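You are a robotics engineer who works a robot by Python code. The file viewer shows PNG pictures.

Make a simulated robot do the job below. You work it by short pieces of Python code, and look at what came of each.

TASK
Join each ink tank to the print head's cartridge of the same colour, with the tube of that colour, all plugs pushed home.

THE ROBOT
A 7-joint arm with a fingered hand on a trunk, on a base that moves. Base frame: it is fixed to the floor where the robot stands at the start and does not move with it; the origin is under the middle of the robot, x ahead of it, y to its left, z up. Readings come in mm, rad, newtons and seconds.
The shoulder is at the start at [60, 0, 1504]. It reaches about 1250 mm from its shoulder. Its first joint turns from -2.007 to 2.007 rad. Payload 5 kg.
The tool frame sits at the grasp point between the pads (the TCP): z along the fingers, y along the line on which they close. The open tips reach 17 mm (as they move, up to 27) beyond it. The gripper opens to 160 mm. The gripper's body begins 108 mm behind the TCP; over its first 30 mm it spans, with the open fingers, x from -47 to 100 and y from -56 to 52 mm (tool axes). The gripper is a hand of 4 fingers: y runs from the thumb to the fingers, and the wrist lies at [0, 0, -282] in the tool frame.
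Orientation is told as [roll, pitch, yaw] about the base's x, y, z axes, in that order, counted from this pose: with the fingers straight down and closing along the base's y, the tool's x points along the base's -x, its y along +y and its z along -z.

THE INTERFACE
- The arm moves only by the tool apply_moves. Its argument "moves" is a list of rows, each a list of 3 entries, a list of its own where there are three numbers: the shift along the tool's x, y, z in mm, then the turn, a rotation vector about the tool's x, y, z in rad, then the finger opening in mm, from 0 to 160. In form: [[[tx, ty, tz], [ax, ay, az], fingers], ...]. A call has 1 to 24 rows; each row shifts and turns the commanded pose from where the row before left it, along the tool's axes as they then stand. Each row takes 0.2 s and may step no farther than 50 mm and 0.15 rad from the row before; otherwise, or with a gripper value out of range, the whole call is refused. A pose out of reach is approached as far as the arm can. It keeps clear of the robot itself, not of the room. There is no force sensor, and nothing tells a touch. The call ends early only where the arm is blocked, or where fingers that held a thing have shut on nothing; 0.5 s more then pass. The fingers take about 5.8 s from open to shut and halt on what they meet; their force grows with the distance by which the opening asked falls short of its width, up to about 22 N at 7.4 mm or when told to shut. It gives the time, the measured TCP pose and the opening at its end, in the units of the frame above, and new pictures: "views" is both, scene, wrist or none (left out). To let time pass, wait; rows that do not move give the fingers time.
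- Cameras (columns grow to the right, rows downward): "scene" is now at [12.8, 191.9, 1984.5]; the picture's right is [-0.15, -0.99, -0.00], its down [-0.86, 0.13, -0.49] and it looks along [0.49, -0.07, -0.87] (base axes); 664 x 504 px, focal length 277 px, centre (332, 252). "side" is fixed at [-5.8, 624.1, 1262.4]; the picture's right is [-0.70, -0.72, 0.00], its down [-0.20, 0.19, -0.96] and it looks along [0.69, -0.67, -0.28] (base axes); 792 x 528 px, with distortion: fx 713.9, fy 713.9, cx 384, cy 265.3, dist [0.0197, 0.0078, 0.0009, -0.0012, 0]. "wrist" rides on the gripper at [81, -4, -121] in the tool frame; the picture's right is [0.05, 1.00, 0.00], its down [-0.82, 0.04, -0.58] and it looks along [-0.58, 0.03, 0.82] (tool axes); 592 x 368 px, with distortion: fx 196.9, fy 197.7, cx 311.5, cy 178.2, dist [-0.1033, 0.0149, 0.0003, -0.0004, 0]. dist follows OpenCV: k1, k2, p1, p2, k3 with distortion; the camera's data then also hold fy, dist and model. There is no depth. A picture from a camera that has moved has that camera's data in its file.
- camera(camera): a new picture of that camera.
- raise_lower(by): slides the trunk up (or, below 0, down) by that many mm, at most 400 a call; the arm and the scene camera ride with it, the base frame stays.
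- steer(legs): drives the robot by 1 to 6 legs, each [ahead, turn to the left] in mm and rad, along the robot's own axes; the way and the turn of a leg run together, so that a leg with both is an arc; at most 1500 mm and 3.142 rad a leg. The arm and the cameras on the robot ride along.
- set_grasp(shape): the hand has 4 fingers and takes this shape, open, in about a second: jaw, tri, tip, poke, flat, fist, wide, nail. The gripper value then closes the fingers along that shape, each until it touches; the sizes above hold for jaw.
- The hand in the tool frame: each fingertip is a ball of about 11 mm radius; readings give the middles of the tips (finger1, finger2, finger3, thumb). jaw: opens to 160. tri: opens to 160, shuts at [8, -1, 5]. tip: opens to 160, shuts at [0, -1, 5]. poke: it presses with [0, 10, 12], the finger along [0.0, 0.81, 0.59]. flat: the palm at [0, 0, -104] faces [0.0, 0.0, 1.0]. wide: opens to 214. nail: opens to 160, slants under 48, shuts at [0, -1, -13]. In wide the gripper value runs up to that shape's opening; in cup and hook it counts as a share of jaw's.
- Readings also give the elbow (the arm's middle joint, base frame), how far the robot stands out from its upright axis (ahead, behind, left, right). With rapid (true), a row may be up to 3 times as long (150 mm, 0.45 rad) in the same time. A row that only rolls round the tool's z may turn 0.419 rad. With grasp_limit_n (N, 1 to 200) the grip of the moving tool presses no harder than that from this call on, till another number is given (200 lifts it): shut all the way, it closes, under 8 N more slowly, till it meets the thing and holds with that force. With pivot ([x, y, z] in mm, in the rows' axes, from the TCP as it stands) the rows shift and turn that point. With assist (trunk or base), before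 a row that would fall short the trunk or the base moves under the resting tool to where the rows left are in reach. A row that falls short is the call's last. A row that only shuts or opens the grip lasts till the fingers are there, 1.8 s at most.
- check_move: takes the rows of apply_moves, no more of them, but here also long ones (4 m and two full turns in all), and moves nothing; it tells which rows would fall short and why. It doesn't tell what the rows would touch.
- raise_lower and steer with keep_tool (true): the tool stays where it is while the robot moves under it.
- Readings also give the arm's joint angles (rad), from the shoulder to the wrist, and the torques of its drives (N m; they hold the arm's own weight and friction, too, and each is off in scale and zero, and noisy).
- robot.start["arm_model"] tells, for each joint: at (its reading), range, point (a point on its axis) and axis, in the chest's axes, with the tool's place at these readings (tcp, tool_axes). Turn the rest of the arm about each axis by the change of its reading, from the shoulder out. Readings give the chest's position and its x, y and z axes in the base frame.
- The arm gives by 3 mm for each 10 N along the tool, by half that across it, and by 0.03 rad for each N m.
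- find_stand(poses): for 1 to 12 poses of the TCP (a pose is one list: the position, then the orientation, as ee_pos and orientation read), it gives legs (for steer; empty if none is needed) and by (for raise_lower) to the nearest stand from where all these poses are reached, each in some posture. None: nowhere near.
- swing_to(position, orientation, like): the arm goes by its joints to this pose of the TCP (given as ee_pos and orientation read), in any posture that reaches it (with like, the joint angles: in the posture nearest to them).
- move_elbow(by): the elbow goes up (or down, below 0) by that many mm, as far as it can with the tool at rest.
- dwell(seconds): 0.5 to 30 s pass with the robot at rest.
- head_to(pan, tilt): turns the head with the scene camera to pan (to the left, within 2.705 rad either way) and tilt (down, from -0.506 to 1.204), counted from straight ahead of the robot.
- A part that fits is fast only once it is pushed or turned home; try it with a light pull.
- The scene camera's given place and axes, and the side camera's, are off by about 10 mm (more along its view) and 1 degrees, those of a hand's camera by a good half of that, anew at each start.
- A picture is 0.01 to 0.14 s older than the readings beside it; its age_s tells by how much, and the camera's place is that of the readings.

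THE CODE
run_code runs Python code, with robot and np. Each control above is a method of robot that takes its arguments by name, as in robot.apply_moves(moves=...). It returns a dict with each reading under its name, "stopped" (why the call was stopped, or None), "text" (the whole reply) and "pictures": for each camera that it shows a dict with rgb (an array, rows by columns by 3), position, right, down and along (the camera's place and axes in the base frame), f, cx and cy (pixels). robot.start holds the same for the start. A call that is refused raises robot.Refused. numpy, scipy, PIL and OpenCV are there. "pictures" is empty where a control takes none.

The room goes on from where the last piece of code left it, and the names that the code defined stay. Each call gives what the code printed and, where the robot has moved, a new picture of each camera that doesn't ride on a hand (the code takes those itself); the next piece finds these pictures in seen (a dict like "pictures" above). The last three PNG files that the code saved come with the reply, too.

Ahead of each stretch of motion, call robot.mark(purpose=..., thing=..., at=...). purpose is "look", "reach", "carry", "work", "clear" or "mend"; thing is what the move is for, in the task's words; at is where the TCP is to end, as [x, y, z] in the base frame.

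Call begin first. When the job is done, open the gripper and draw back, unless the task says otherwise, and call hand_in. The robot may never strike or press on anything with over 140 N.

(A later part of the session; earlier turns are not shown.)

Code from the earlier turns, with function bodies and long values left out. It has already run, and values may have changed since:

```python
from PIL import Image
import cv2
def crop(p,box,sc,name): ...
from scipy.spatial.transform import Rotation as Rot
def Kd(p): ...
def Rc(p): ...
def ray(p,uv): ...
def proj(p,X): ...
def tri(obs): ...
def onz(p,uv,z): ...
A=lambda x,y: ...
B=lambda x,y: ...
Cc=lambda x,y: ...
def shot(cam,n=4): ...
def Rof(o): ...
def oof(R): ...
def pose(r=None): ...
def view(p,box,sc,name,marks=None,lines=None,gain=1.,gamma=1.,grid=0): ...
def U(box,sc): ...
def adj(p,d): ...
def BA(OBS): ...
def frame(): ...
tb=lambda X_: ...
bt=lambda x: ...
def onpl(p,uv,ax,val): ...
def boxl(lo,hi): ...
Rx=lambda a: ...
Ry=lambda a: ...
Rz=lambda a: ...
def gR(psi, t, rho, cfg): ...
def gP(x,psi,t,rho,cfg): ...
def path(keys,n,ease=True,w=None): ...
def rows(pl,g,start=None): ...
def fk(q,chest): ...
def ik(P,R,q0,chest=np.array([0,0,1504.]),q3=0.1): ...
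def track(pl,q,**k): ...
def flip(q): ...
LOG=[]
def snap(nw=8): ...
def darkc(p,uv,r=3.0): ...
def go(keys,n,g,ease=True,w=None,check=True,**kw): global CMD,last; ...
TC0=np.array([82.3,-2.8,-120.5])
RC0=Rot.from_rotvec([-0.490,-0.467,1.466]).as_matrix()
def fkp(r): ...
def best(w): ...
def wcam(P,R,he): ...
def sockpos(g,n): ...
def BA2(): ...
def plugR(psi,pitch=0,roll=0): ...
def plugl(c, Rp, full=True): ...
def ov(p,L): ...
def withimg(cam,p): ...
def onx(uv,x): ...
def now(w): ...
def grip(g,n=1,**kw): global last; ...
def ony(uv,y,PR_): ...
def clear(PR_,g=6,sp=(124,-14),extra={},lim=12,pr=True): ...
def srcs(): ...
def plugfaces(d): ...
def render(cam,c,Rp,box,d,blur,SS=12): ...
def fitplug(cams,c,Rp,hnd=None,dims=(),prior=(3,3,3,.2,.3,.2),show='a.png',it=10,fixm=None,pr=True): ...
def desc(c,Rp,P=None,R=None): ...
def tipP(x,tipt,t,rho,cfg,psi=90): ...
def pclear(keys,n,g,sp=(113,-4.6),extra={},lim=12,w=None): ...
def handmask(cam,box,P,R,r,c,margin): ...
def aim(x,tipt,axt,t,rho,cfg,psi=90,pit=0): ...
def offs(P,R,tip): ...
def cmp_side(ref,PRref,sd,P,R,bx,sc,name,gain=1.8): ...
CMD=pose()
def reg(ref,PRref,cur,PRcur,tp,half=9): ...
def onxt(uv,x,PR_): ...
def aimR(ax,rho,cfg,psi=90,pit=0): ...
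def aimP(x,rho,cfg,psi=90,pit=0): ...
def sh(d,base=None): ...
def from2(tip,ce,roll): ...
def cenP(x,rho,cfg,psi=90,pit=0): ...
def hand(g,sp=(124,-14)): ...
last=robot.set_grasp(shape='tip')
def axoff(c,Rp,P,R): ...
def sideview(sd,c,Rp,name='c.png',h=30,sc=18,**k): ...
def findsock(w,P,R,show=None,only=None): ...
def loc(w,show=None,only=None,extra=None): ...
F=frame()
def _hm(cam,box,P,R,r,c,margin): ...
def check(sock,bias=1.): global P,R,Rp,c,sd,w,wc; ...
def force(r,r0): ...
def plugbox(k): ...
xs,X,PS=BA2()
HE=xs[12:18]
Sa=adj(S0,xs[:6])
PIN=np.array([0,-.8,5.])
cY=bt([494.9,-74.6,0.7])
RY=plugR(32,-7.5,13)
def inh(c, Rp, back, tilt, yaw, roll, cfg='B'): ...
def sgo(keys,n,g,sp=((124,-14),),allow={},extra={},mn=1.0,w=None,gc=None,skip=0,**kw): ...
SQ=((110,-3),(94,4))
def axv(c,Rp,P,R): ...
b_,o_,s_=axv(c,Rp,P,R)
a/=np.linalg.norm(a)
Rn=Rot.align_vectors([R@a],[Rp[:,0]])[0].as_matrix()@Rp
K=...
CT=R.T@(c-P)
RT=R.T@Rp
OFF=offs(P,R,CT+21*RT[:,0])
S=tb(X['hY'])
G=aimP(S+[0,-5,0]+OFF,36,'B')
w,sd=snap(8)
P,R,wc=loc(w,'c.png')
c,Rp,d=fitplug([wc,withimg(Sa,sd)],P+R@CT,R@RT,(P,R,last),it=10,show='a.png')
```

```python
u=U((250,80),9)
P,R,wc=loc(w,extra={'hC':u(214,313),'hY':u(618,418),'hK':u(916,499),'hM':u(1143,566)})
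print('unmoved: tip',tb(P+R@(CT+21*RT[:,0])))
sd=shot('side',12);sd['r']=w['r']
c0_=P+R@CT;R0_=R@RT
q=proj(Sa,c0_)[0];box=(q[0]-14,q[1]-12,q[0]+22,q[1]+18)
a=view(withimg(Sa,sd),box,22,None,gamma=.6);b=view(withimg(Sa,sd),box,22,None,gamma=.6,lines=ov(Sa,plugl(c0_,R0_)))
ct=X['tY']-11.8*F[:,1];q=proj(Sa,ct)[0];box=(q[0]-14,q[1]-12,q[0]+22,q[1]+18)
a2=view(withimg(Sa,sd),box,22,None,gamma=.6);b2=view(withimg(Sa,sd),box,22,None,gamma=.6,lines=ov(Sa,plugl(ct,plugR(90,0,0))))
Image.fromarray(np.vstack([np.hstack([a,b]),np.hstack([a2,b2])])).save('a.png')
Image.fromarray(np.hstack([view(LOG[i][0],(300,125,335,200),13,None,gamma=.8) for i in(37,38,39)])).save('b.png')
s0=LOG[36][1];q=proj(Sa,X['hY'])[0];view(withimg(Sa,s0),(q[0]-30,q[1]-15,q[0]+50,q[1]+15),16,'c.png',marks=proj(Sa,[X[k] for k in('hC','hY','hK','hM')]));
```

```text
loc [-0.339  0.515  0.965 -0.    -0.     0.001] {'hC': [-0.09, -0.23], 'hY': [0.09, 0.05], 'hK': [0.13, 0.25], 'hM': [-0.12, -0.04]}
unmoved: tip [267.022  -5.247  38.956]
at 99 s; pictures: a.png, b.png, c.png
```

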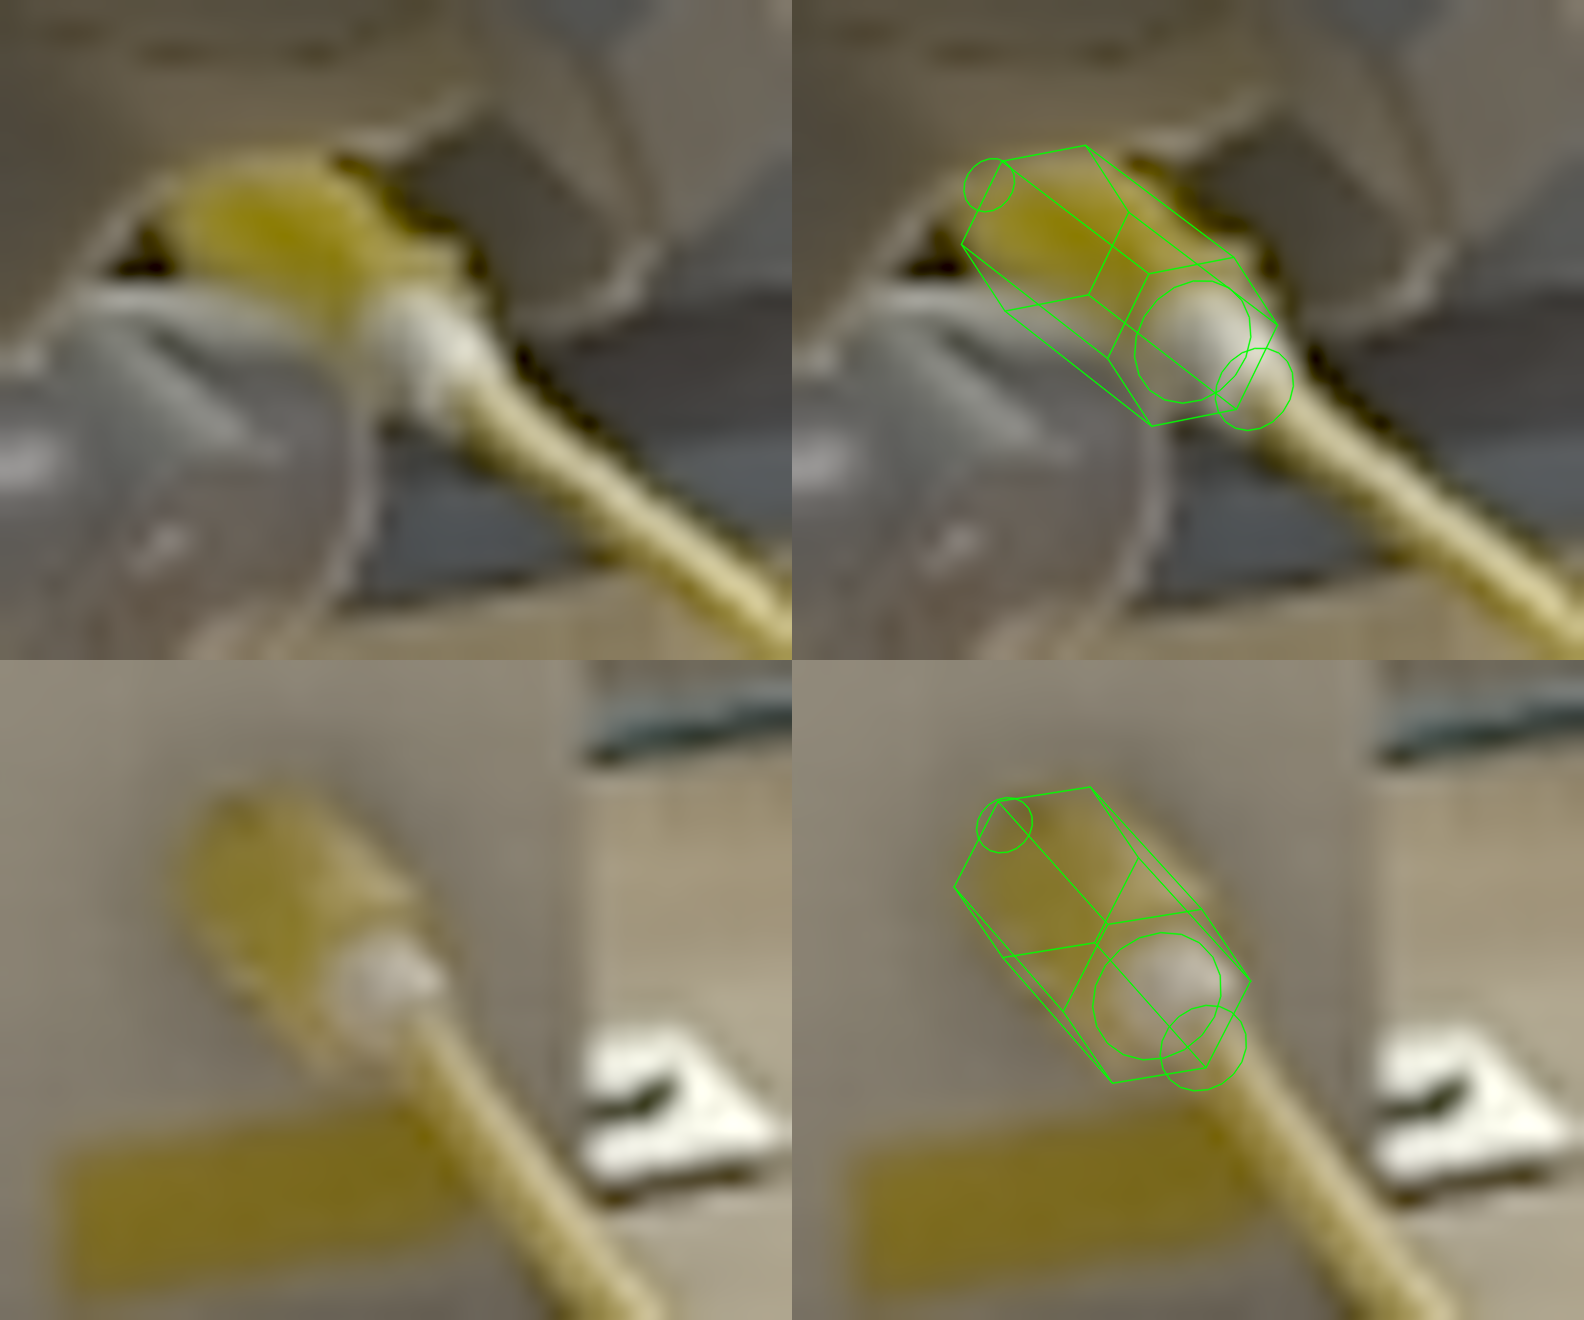

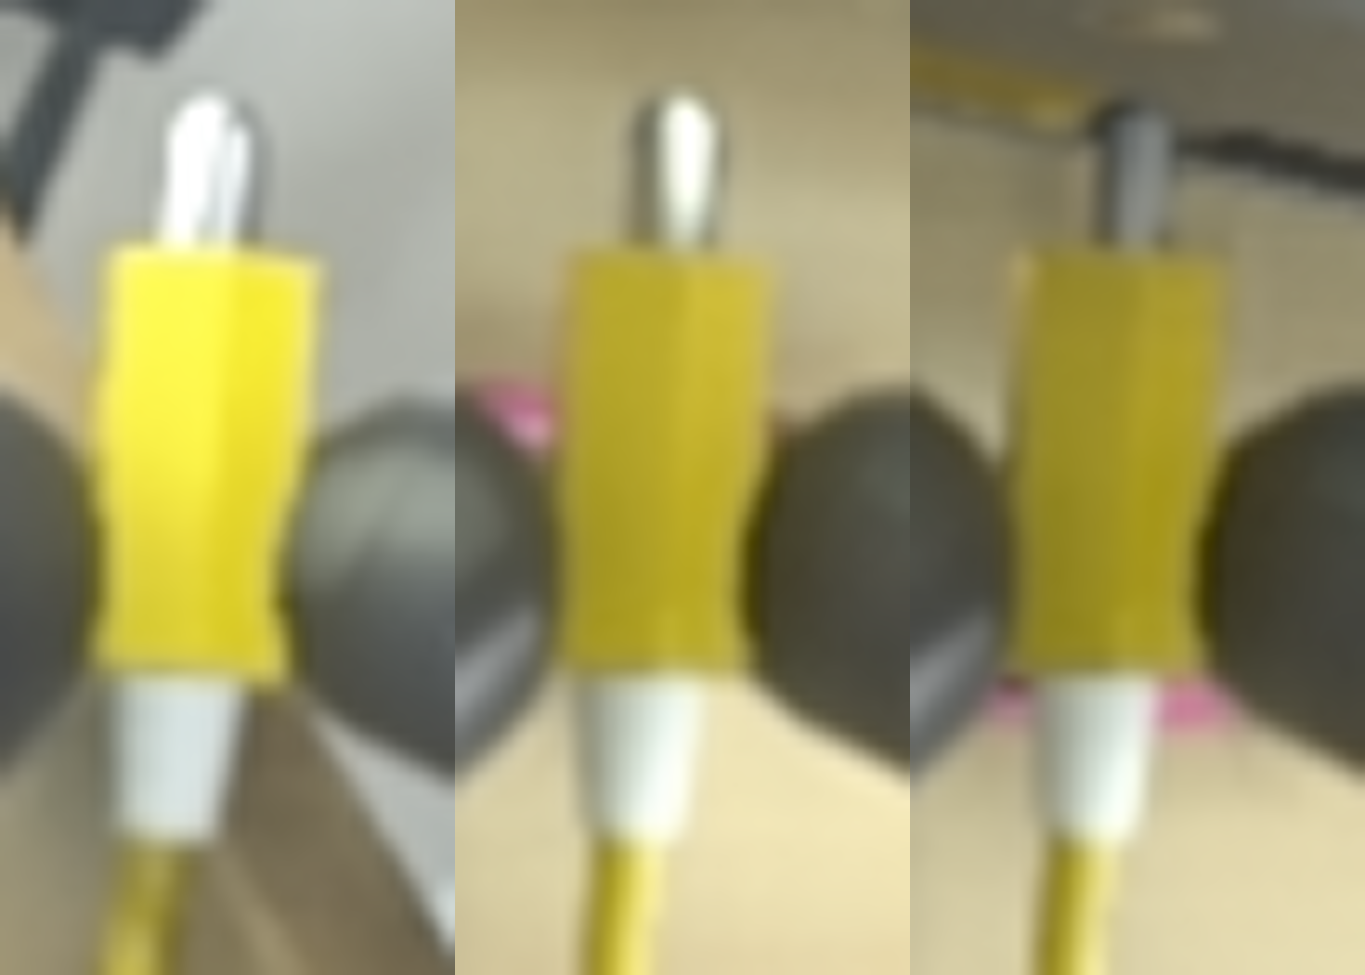

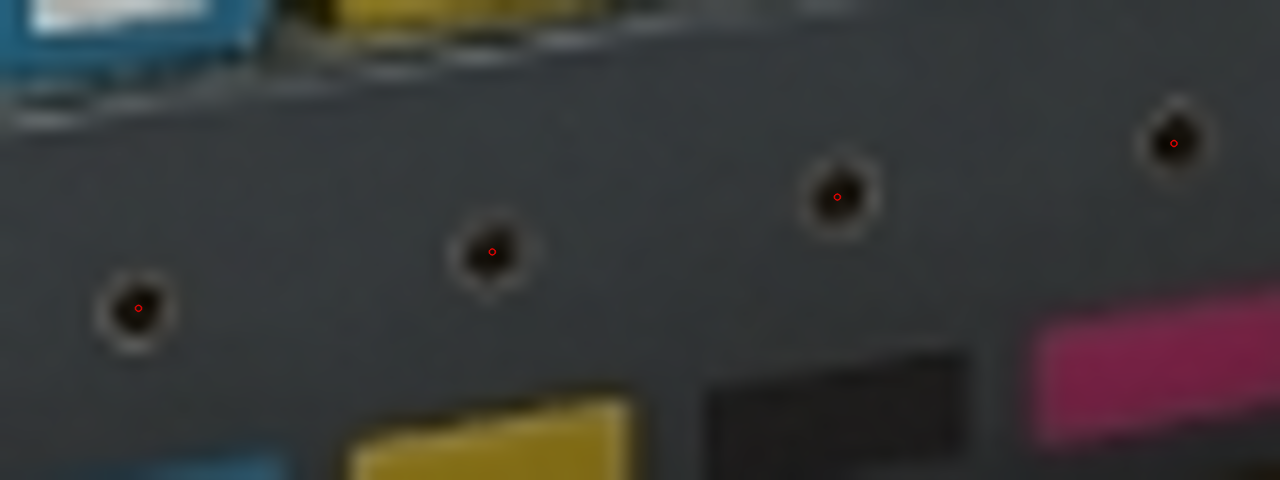

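```python
ref=dict(w['r'])
OFF=offs(P,R,CT+21*RT[:,0]);print(OFF)
OFF=OFF*[1,1,.8]
K=[aimP(S+[0,-2,0]+OFF,38.5,'B'),aimP(S+[0,3.5,0]+OFF,38.5,'B')]
robot.mark(purpose='work',thing='yellow tube, plug into the print head',at=K[-1][0].tolist())
sgo(K,5,3.5,sp=SQ,gc=11,w=[1,1.5])
def chk2(sock,name='a.png'):
    global w,sd,P,R,wc
    w,sd=snap(8);P,R,wc=now(w);print(last['fingertips'],'force',force(last,ref))
    c0_=P+R@CT;R0_=R@RT;print('unmoved: tip-socket',(tb(c0_+21*R0_[:,0])-tb(X[sock])).round(2))
    q=proj(Sa,c0_)[0];box=(q[0]-16,q[1]-16,q[0]+20,q[1]+20)
    b=view(withimg(Sa,sd),box,22,None,gamma=.6,lines=ov(Sa,plugl(c0_,R0_)))
    a=view(wc,(280,122,352,194),11,None,gamma=.8)
    Image.fromarray(np.hstack([a,b[:792]])).save(name)
chk2('hY')
```

```text
[0.619 0.452 0.515]
{'f1-carts': (5.7, 0)}
err [-1.4 -1.9 -0.5] [-0.     0.001 -0.005] q [-0.613, 1.623, -0.536, 1.677, 1.442, -0.311, 0.874] None w 11.1
# 40 cam in tool [  78.515   -4.507 -121.475] pinch [266.  -24.5  39. ] width 11.1 stopped None
best pinch [265.7 -26.   38.2] cmd [267.3 -22.5  39.5]
[[30.1, 94.2, 4.0], [-0.4, 13.5, 5.1], [-29.7, 93.4, 4.5], [0.1, -15.9, 3.7]] force [-3.6  8.2 -0.4]
unmoved: tip-socket [-1.08  0.46 -0.88]
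at 101 s; pictures: scene, side, a.png
```

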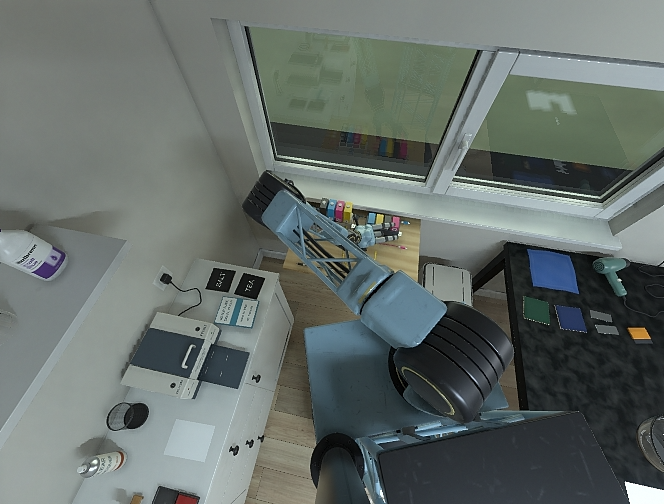

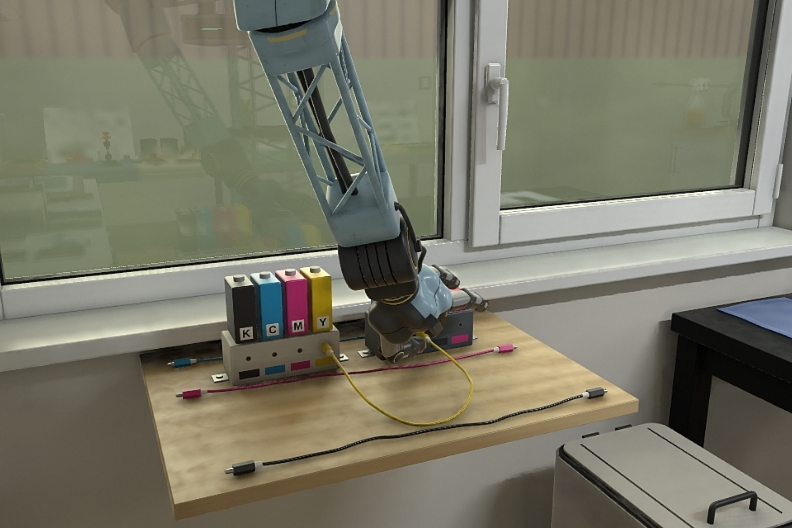

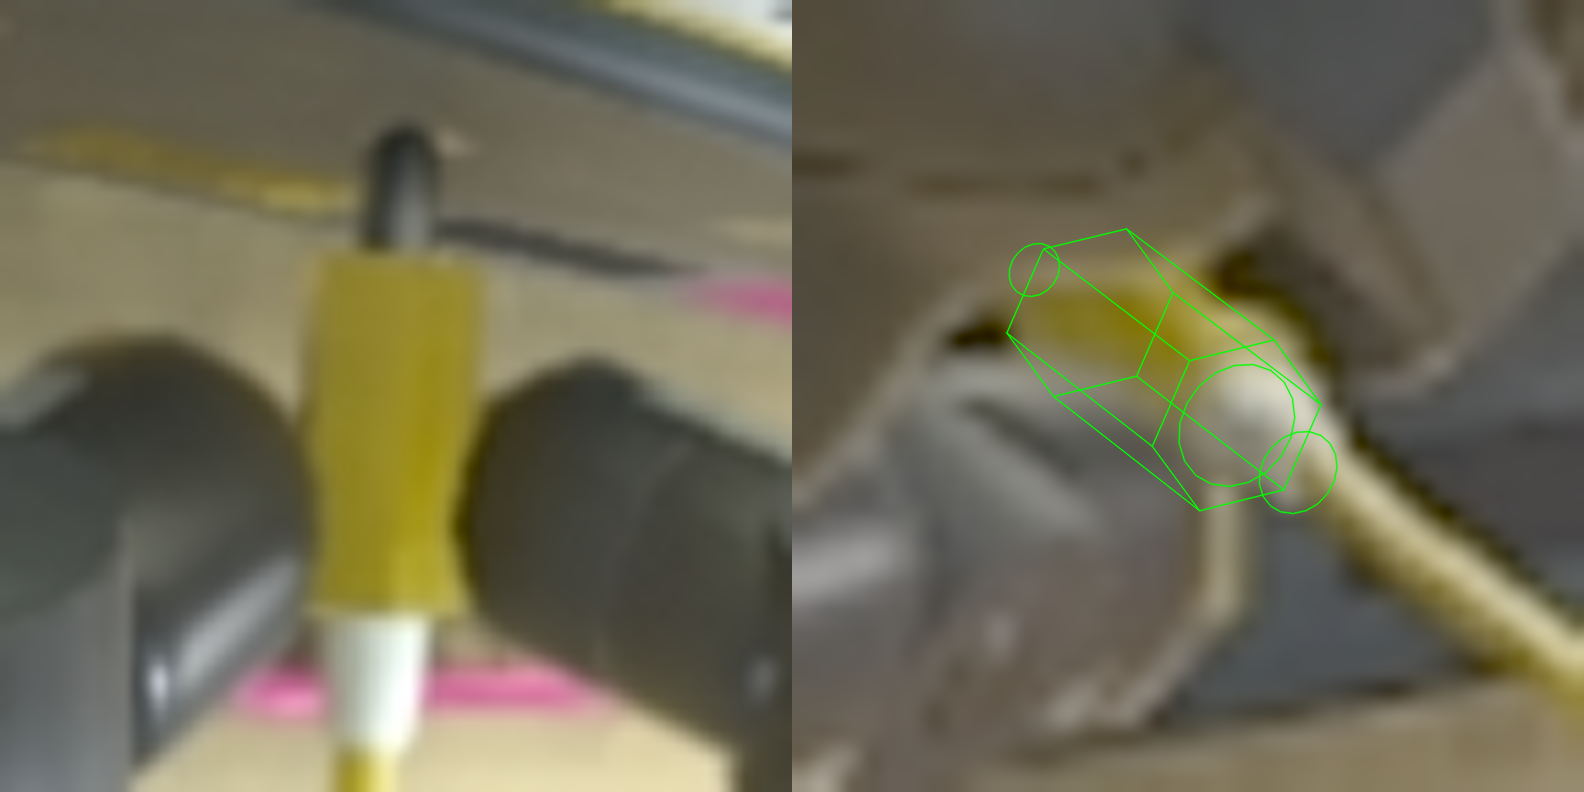

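```python
w39=LOG[39][0]
a=view(w39,(262,105,392,160),12,None,gamma=.8,gain=1.5);b=view(wc,(262,105,392,160),12,None,gamma=.8,gain=1.5,marks=proj(wc,[X[k] for k in ('hC','hY','hK','hM')]))
Image.fromarray(np.vstack([a,b])).save('a.png')
for i in (38,39,40):
    r=LOG[i][0]['r'];w_=LOG[i][0];P1,R1=pose(r);P2,R2=fkp(r);R3=Rc(w_)@RC0.T;P3=w_['position']-R3@TC0
    print([tb(p+r_@(CT+21*RT[:,0])).round(1) for p,r_ in((P1,R1),(P2,R2),(P3,R3))],r['joint torques'])
print(tb(CMD[0]+CMD[1]@(CT+21*RT[:,0])))
```

```text
[array([269.7, -25.1,  40.6]), array([268.9, -25.8,  39.1]), array([269. , -27.2,  37.9])] [4.37, -40.82, -11.09, 2.99, -0.57, -1.35, -0.29]
[array([267.9,  -3.9,  39.1]), array([267.5,  -5.4,  37.8]), array([266.7,  -8. ,  37.1])] [4.15, -40.94, -10.54, 3.68, -0.59, -1.45, -0.35]
[array([266.7,   2.4,  39.6]), array([266.5,   1.5,  39.3]), array([266.3,  -1.5,  37.5])] [3.12, -45.46, -12.25, -2.36, -1.09, -2.87, -0.6]
[268.21    4.302  40.093]
at 101 s; pictures: a.png
```

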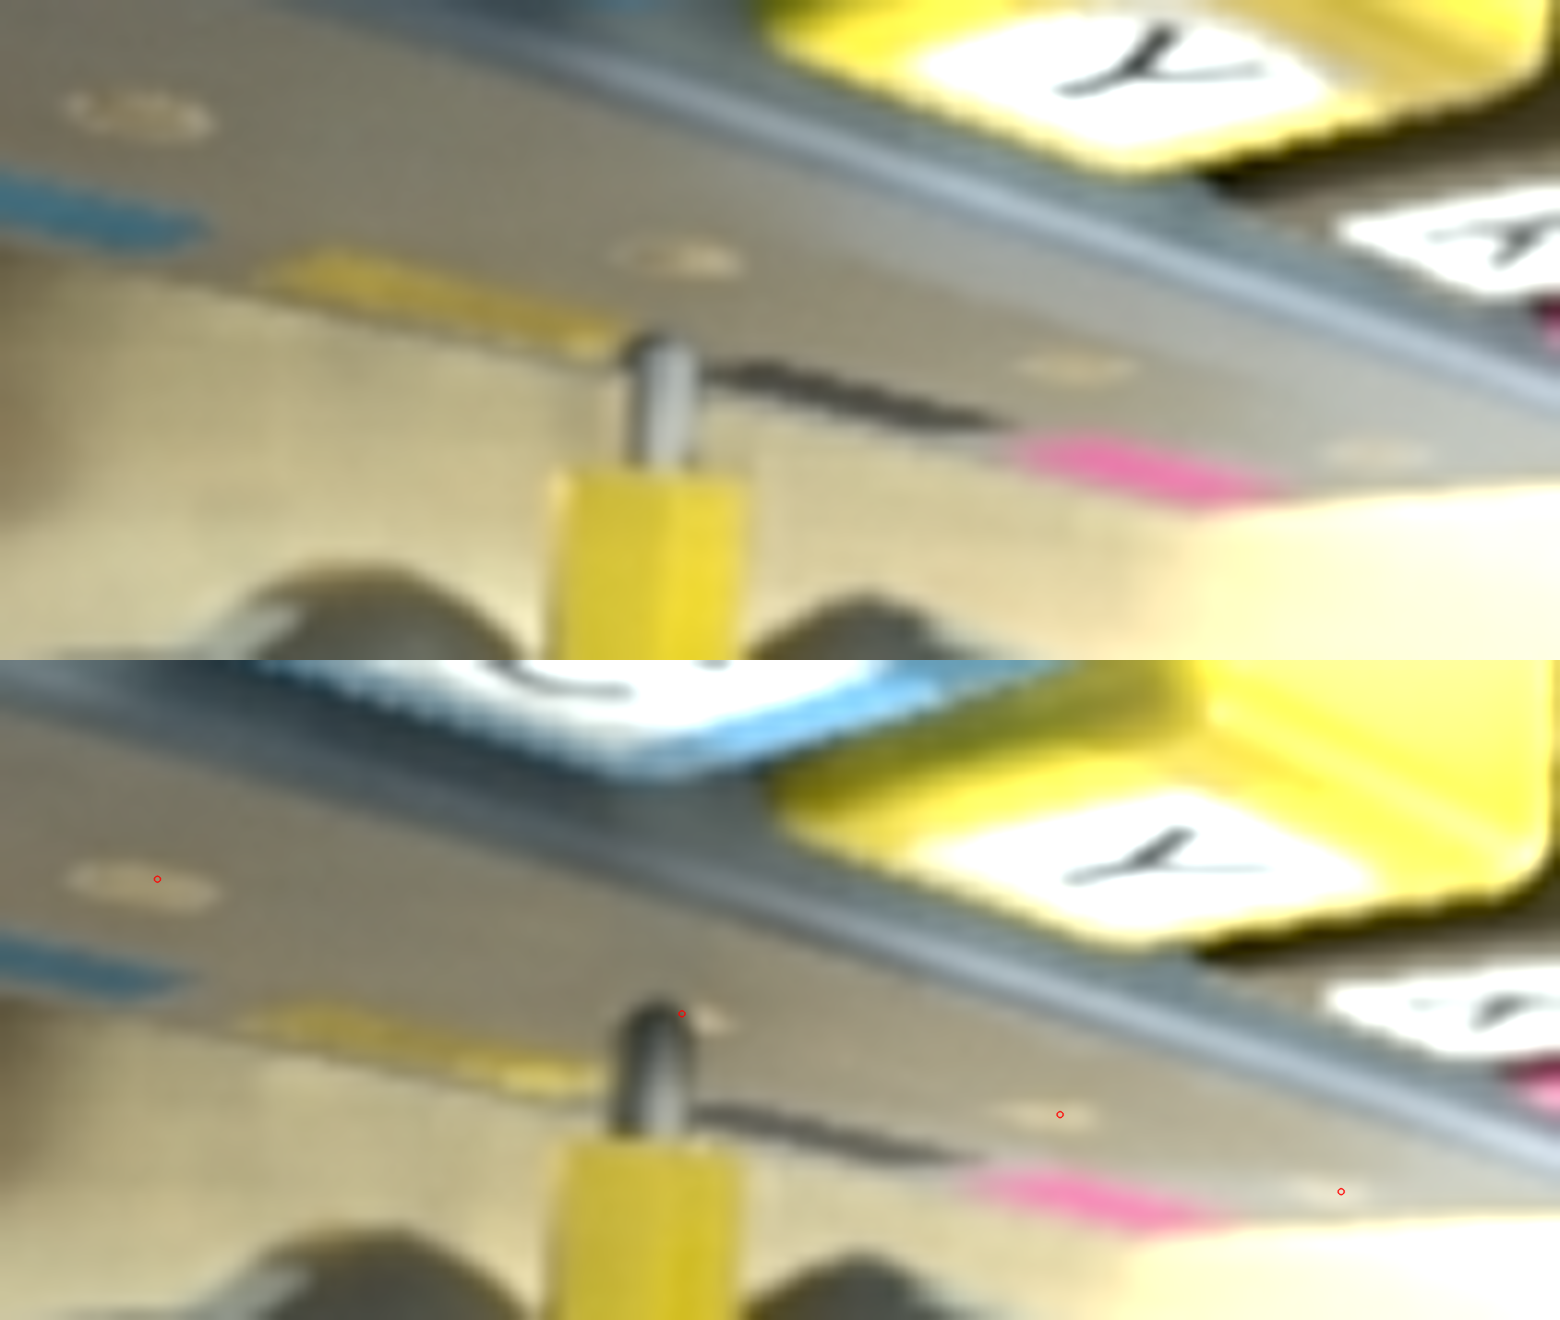

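```python
u=U((262,105),12)
P,R,wc=loc(w,only=['none'],extra={'hC':u(143,227),'hY':u(670,356),'hK':u(1048,455),'hM':u(1330,532)})
print('unmoved: tip',tb(P+R@(CT+21*RT[:,0]))-S)
sd=shot('side',12);sd['r']=w['r']
nomask=lambda x,y,hm:hm
for dt in (-3,0,3):
    c,Rp,d=fitplug([wc],P+R@CT,R@Ry(-dt)@RT,(P,R,last),it=12,show='a.png',prior=(2,1,1,.3,.1,.1));desc(c,Rp,P,R);axoff(c,Rp,P,R)
print(R[:,1]@F,(X['hY']-wc['position'])@F)
```

```text
loc [ 0.323  0.187  0.827 -0.    -0.001  0.001] {'hC': [0.06, -0.22], 'hY': [-0.08, 0.09], 'hK': [0.02, 0.13], 'hM': [0.04, 0.06]}
unmoved: tip [-0.731  0.644 -0.047]
cost 926.6 2346 px [780] dx [-0.796  0.21   0.524  0.066  0.087  0.04 ] sd [0.034 0.103 0.21  0.015 0.008 0.004]
plug [266.38 -20.82  39.66] tip [266.88   0.16  38.92] psi 88.6 pitch -2.0 roll -60.6
  in tool [4.27 0.05 7.6 ] tip [21.04  0.82 20.22] tilt 36.9 yaw 2.1
  pinch is 4.9 behind the middle; plug axis 0.6 deeper (+) than the pads; side 0.2
cost 930.4 2349 px [781] dx [-0.803  0.271  0.169  0.053  0.031  0.02 ] sd [0.04  0.113 0.229 0.018 0.009 0.004]
plug [266.65 -20.81  39.48] tip [266.99   0.18  38.79] psi 89.1 pitch -1.9 roll -61.4
  in tool [4.11 0.15 7.86] tip [20.96  0.83 20.37] tilt 36.6 yaw 1.9
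  pinch is 4.9 behind the middle; plug axis 0.2 deeper (+) than the pads; side 0.3
cost 925.1 2346 px [780] dx [-0.78   0.429  0.079  0.07  -0.014 -0.006] sd [0.044 0.109 0.229 0.015 0.008 0.004]
plug [266.64 -20.79  39.33] tip [267.06   0.19  38.71] psi 88.8 pitch -1.7 roll -60.6
  in tool [4.06 0.04 7.96] tip [20.91  0.84 20.47] tilt 36.5 yaw 2.2
  pinch is 5.0 behind the middle; plug axis 0.1 deeper (+) than the pads; side 0.2
[0.781 0.041 0.624] [  98.52    31.953 -113.835]
at 101 s; pictures: a.png
```

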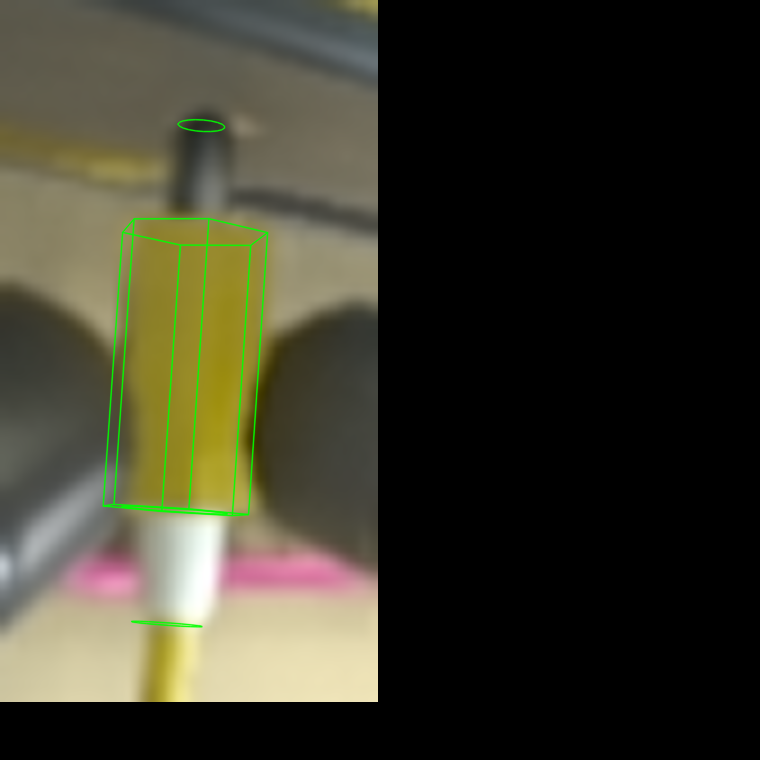

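```python
CT=R.T@(c-P);RT=R.T@Rp
K=[sh([0.1,-3.3,.3]),sh([.35,-3.3,1.1]),sh([.35,0.5,1.1])]
robot.mark(purpose='work',thing='yellow tube, plug into the print head',at=K[-1][0].tolist())
go(K,6,3.5,ease=False,w=[2,1,3])
chk2('hY')
```

```text
err [ 0.5 -3.2  0. ] [-0.     0.001 -0.005] q [-0.611, 1.621, -0.536, 1.681, 1.431, -0.311, 0.883] None w 11.1
# 41 cam in tool [  80.023   -5.129 -120.947] pinch [268.2 -25.2  40.6] width 11.1 stopped None
best pinch [267.6 -26.1  39.6] cmd [267.7 -22.   40.6]
[[30.1, 94.2, 4.0], [-0.4, 13.5, 5.1], [-29.7, 93.4, 4.5], [0.1, -15.9, 3.7]] force [-2.8  9.2 -0.7]
unmoved: tip-socket [ 0.95 -0.43 -0.43]
at 103 s; pictures: scene, side, a.png
```

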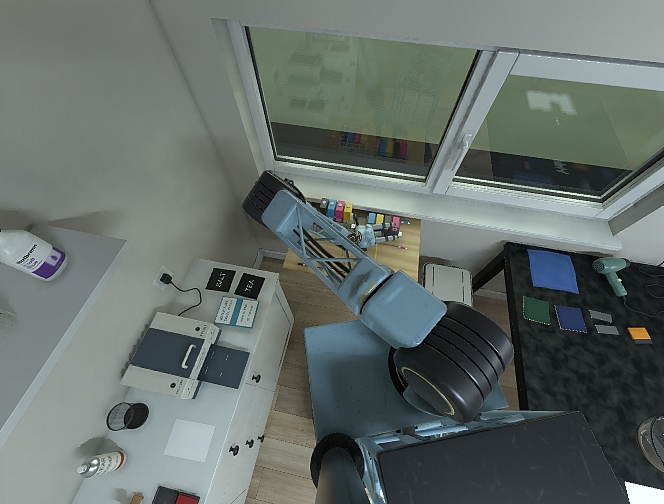

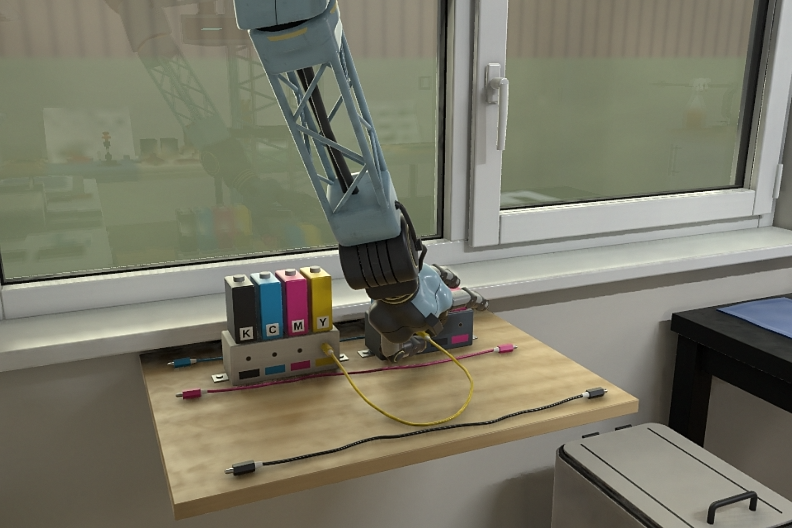

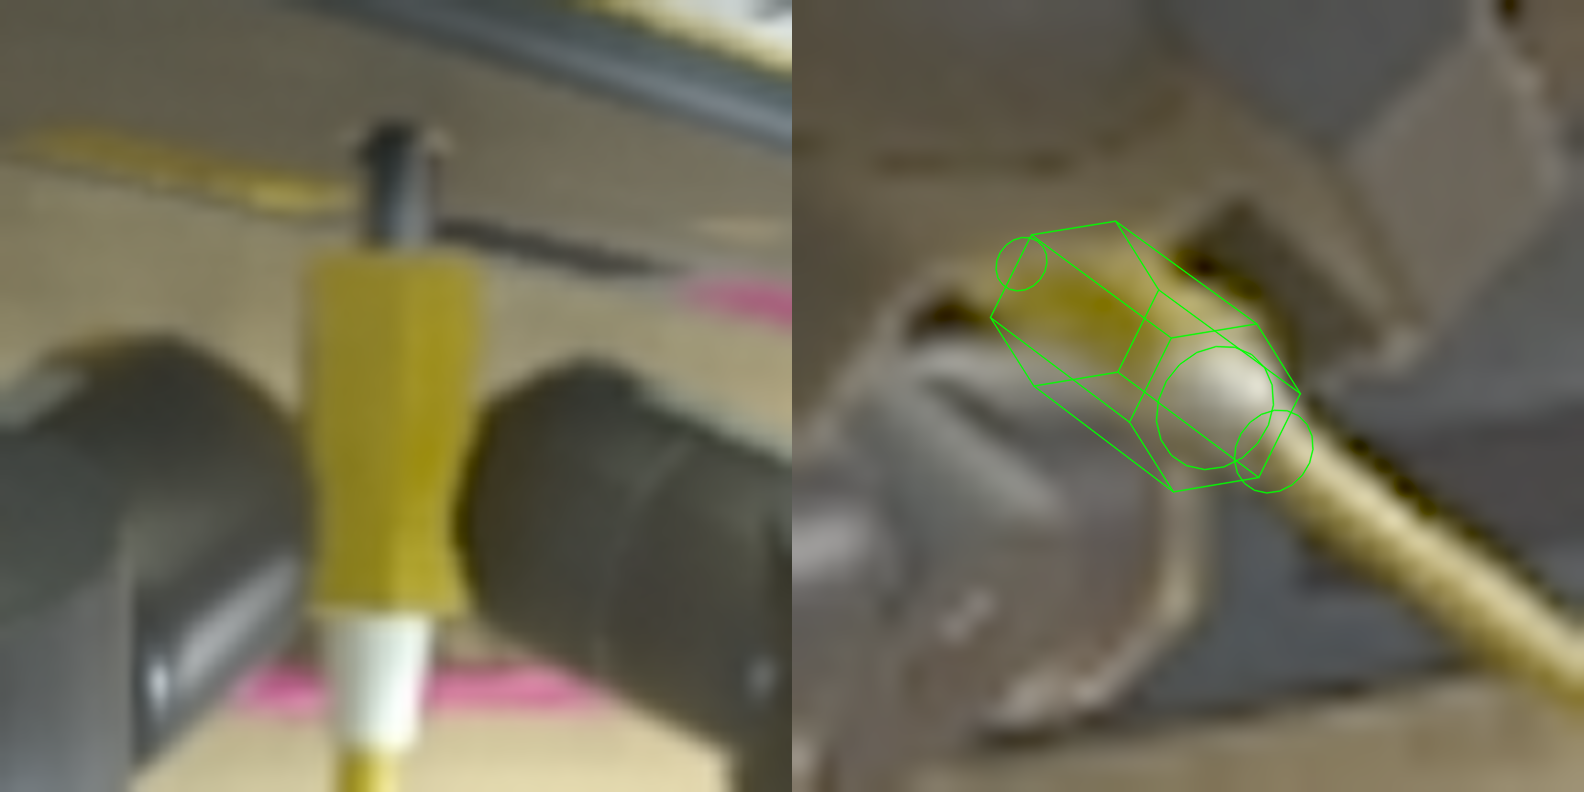

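```python
w2=shot('wrist',16);w['rgbf']=(w['rgbf']+2*w2['rgbf'])/3
def ringfit(w,P,R,k,rad_=3.7):
    wc=wcam(P,R,HE);q=proj(wc,X[k])[0];x0,y0=int(q[0])-9,int(q[1])-3;img=w['rgbf'][y0:y0+8,x0:x0+19].mean(2)
    th=np.linspace(0,2*np.pi,40);best_=None
    def disc(r,dx,dy):
        pp=proj(wc,X[k]+np.c_[r*np.cos(th),0*th,r*np.sin(th)]@F.T)+[dx,dy]-[x0,y0];m=np.zeros((80,190),np.uint8);cv2.fillPoly(m,[np.round(((pp+.5)*10-.5)*16).astype(np.int32)],255,cv2.LINE_AA,4)
        return cv2.GaussianBlur(m.astype(np.float32)/255,(0,0),5).reshape(8,10,19,10).mean((1,3)).ravel()
    yy,xx=np.mgrid[:8,:19];xx=xx.ravel()/10;yy=yy.ravel()/4
    for dx in np.arange(-3,1.6,.2):
        for dy in np.arange(-1,1.8,.1):
            A_=np.c_[disc(rad_,dx,dy),disc(2.8,dx,dy),xx*0+1,xx,yy,xx*yy,yy*yy];co,res,_,_=np.linalg.lstsq(A_,img.ravel(),rcond=None)
            if co[0]>0 and(best_ is None or res[0]<best_[0]):best_=(res[0],dx,dy,co[:2])
    print(k,np.round(best_[:3],2),best_[3]);return q+best_[1:3]
ims=[]
for i in (39,40,41):
    w_=LOG[i][0];P_,R_=best(w_)
    ex={k:ringfit(w_,P_,R_,k) for k in (('hC','hY','hK','hM') if i==39 else('hC','hK','hM'))}
    P_,R_,wc_=loc(w_,only=['none'],extra=ex);print(i,'tip',tb(P_+R_@(CT+21*RT[:,0]))-S,'hY px',proj(wc_,X['hY']))
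    print(w_['rgbf'][129:149,315:319].mean((1,2)).round(0))
    th=np.linspace(0,2*np.pi,40)
    ims.append(np.vstack([view(wc_,(304,126,330,150),20,None,gain=1.8),view(wc_,(304,126,330,150),20,None,gain=1.8,lines=[proj(wc_,X['hY']+np.c_[r*np.cos(th),0*th,r*np.sin(th)]@F.T) for r in(3.7,)])]))
Image.fromarray(np.hstack(ims)).save('a.png')
```

```text
hC [723.74  -0.4    1.3 ] [ 25.143 -18.172]
hY [655.71   0.8    1.2 ] [ 0.616 20.965]
hK [580.01  -1.2    0.9 ] [ 21.014 -10.371]
hM [1010.38   -0.8     0.5 ] [ 36.69  -29.465]
loc [-0.504  0.554  0.942 -0.001 -0.    -0.   ] {'hC': [0.38, 0.03], 'hY': [-1.14, -0.15], 'hK': [0.68, -0.06], 'hM': [0.18, 0.19]}
39 tip [-0.588 -6.357 -1.678] hY px [[318.45  126.097]]
[ 68.  69.  69.  63.  56.  73.  83.  87.  90.  94.  97. 100. 101.  99.  98. 102. 100.  98.  98.  98.]
hC [292.97  -1.2    0.6 ] [ 28.35  -12.181]
hK [2575.49   -1.      0.1 ] [29.391 -5.999]
hM [7567.9   -2.4   -0.3] [ 56.727 -29.412]
loc [-0.286 -0.11   2.036 -0.001 -0.001  0.   ] {'hC': [0.03, -0.13], 'hK': [-0.63, -0.04], 'hM': [0.76, 0.26]}
40 tip [-1.134 -0.452  0.242] hY px [[316.816 134.202]]
[68. 68. 69. 66. 53. 33. 32. 38. 44. 52. 60. 70. 79. 83. 85. 88. 97. 94. 93. 93.]
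hC [542.92   1.     0.9 ] [ 32.199 -16.91 ]
hK [3646.33   -0.4     0.3 ] [25.097 -4.681]
hM [7761.26   -1.8    -0.1 ] [ 57.922 -36.552]
loc [-1.908 -0.283  2.424 -0.002 -0.    -0.001] {'hC': [-0.17, -0.08], 'hK': [-0.38, -0.06], 'hM': [0.71, 0.2]}
41 tip [-0.939 -0.716  2.008] hY px [[315.149 134.071]]
[67. 67. 68. 64. 49. 44. 50. 51. 56. 61. 67. 74. 81. 84. 85. 92. 97. 95. 94. 94.]
at 103 s; pictures: a.png
```

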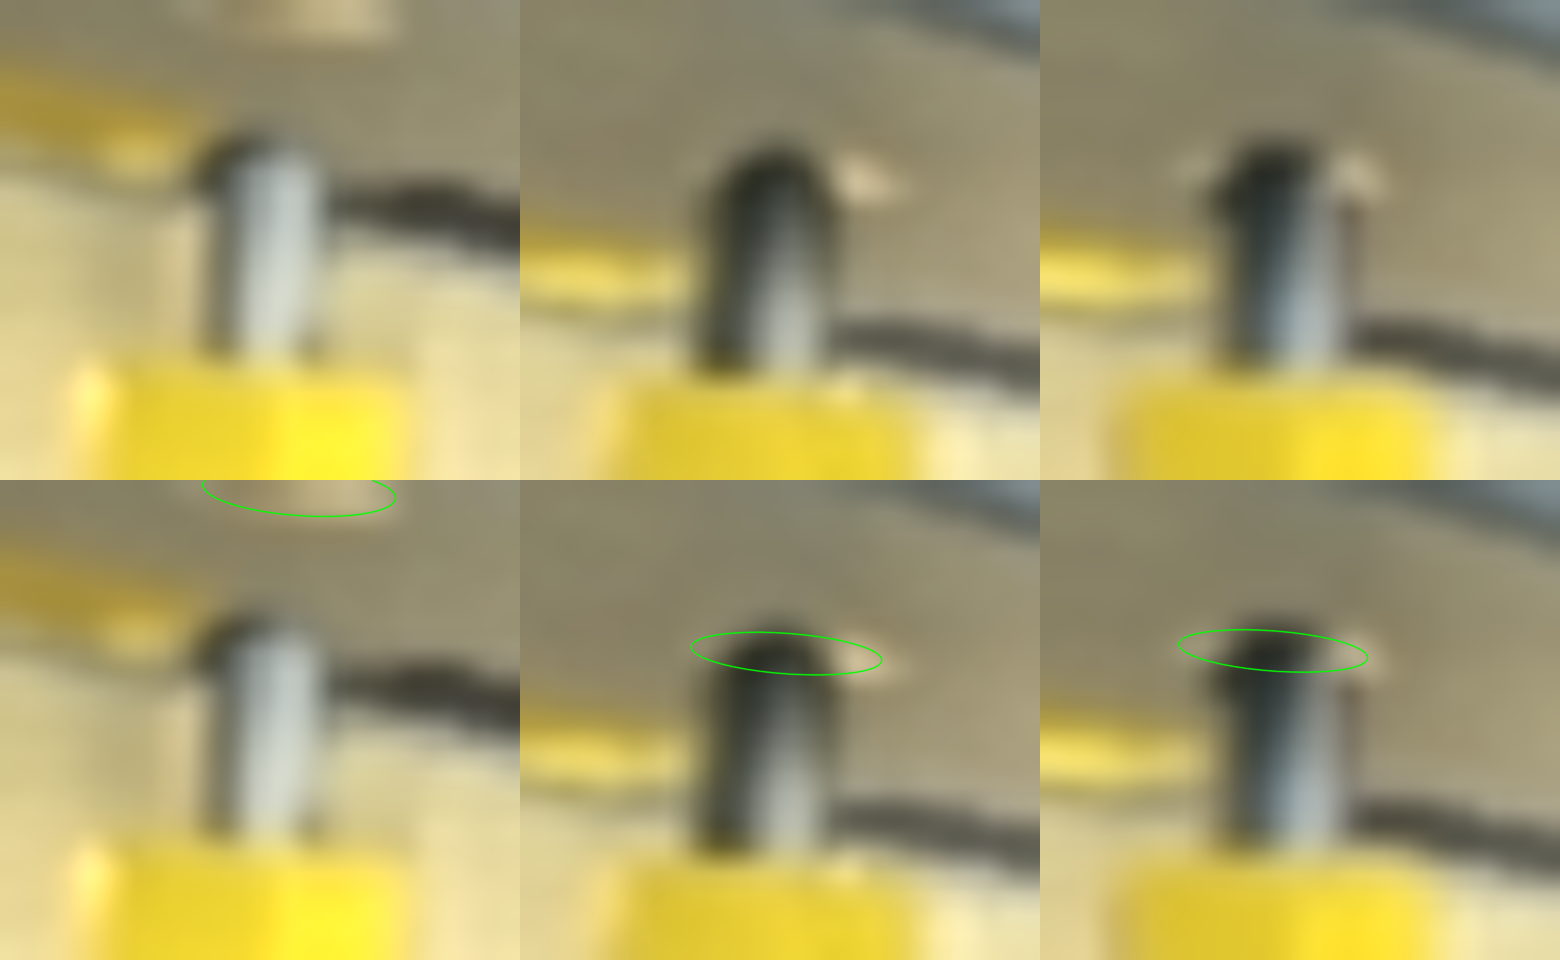

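```python
ims=[]
for i in (38,39):
    w_,s_=LOG[i];P_,R_=best(w_);row=[]
    for tl in (None,28,32,36):
        t_=np.radians(tl or 32);a=np.array([np.cos(t_),.038,np.sin(t_)]);a/=np.linalg.norm(a)
        Rt=Rot.align_vectors([a],[RT[:,0]])[0].as_matrix()@RT
        c_=P_+R_@(np.array([0,.3,5.1])+5.7*a)+F@np.array([0,.7,.9])
        q=proj(Sa,P_+R_@PIN)[0];box=(q[0]-13,q[1]-11,q[0]+11,q[1]+10)
        row.append(view(withimg(Sa,s_),box,16,None,gamma=.6,lines=ov(Sa,plugl(c_,R_@Rt)) if tl else None))
    ims.append(np.hstack(row))
w_,s_=LOG[37];P_,R_=best(w_);row=[]
for tl in (None,28,32,36):
    t_=np.radians(tl or 32);a=np.array([np.cos(t_),.038,np.sin(t_)]);a/=np.linalg.norm(a)
    Rt=Rot.align_vectors([a],[RT[:,0]])[0].as_matrix()@RT
    c_=P_+R_@(np.array([0,.3,5.1])+5.7*a)+F@np.array([1,-.8,.3])
    q=proj(Sa,P_+R_@PIN)[0];box=(q[0]-10,q[1]-12,q[0]+14,q[1]+9)
    row.append(view(withimg(Sa,s_),box,16,None,gamma=.6,lines=ov(Sa,plugl(c_,R_@Rt)) if tl else None))
ims.append(np.hstack(row))
Image.fromarray(np.vstack(ims)).save('a.png')
```

```text
at 103 s; pictures: a.png
```

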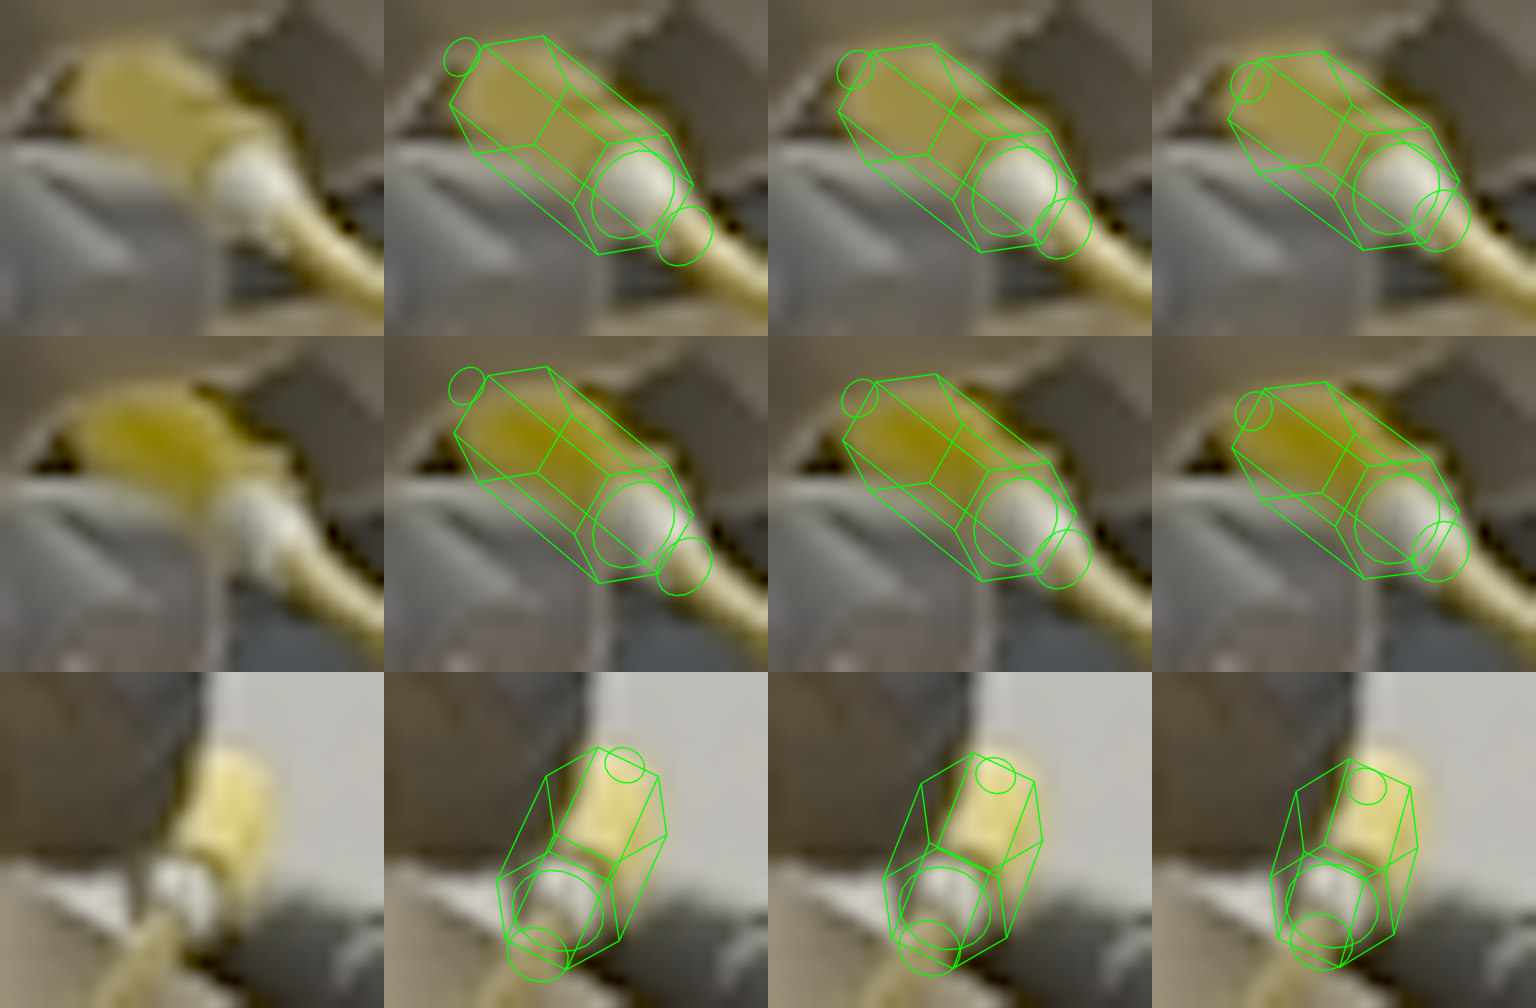

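```python
def settilt(tl):
    global CT,RT
    a0=RT[:,0];t_=np.radians(tl);h=np.sqrt(1-a0[1]**2);a=np.array([np.sign(a0[0])*np.cos(t_)*h,a0[1],np.sin(t_)*h]);Q=Rot.align_vectors([a],[a0])[0].as_matrix()
    m=np.array([0,CT[1],5.1]);CT=m+Q@(CT-m);RT=Q@RT
settilt(31.5)
dd=2.5*np.array([.63,0,-.78])-.25*np.array([.78,0,.63])
K=[sh([0,-4.3,0]),sh(dd+[0,-4.3,0]),sh(dd+[0,0,0])]
robot.mark(purpose='work',thing='yellow tube, plug into the print head',at=K[-1][0].tolist())
go(K,7,3.5,ease=False,w=[2,2,3])
chk2('hY')
```

```text
err [ 0.2 -2.  -0.3] [ 0.002  0.001 -0.003] q [-0.606, 1.625, -0.534, 1.674, 1.435, -0.314, 0.878] None w 11.0
# 42 cam in tool [  78.533   -5.905 -120.703] pinch [269.2 -24.1  38.2] width 11.0 stopped None
best pinch [268.7 -25.2  36.8] cmd [269.1 -22.   38.5]
[[30.1, 94.2, 4.0], [0.0, 14.0, 5.6], [-29.7, 93.4, 4.5], [0.1, -15.9, 3.7]] force [-5.2  2.5  1.9]
unmoved: tip-socket [ 0.7   0.51 -1.39]
at 104 s; pictures: scene, side, a.png
```

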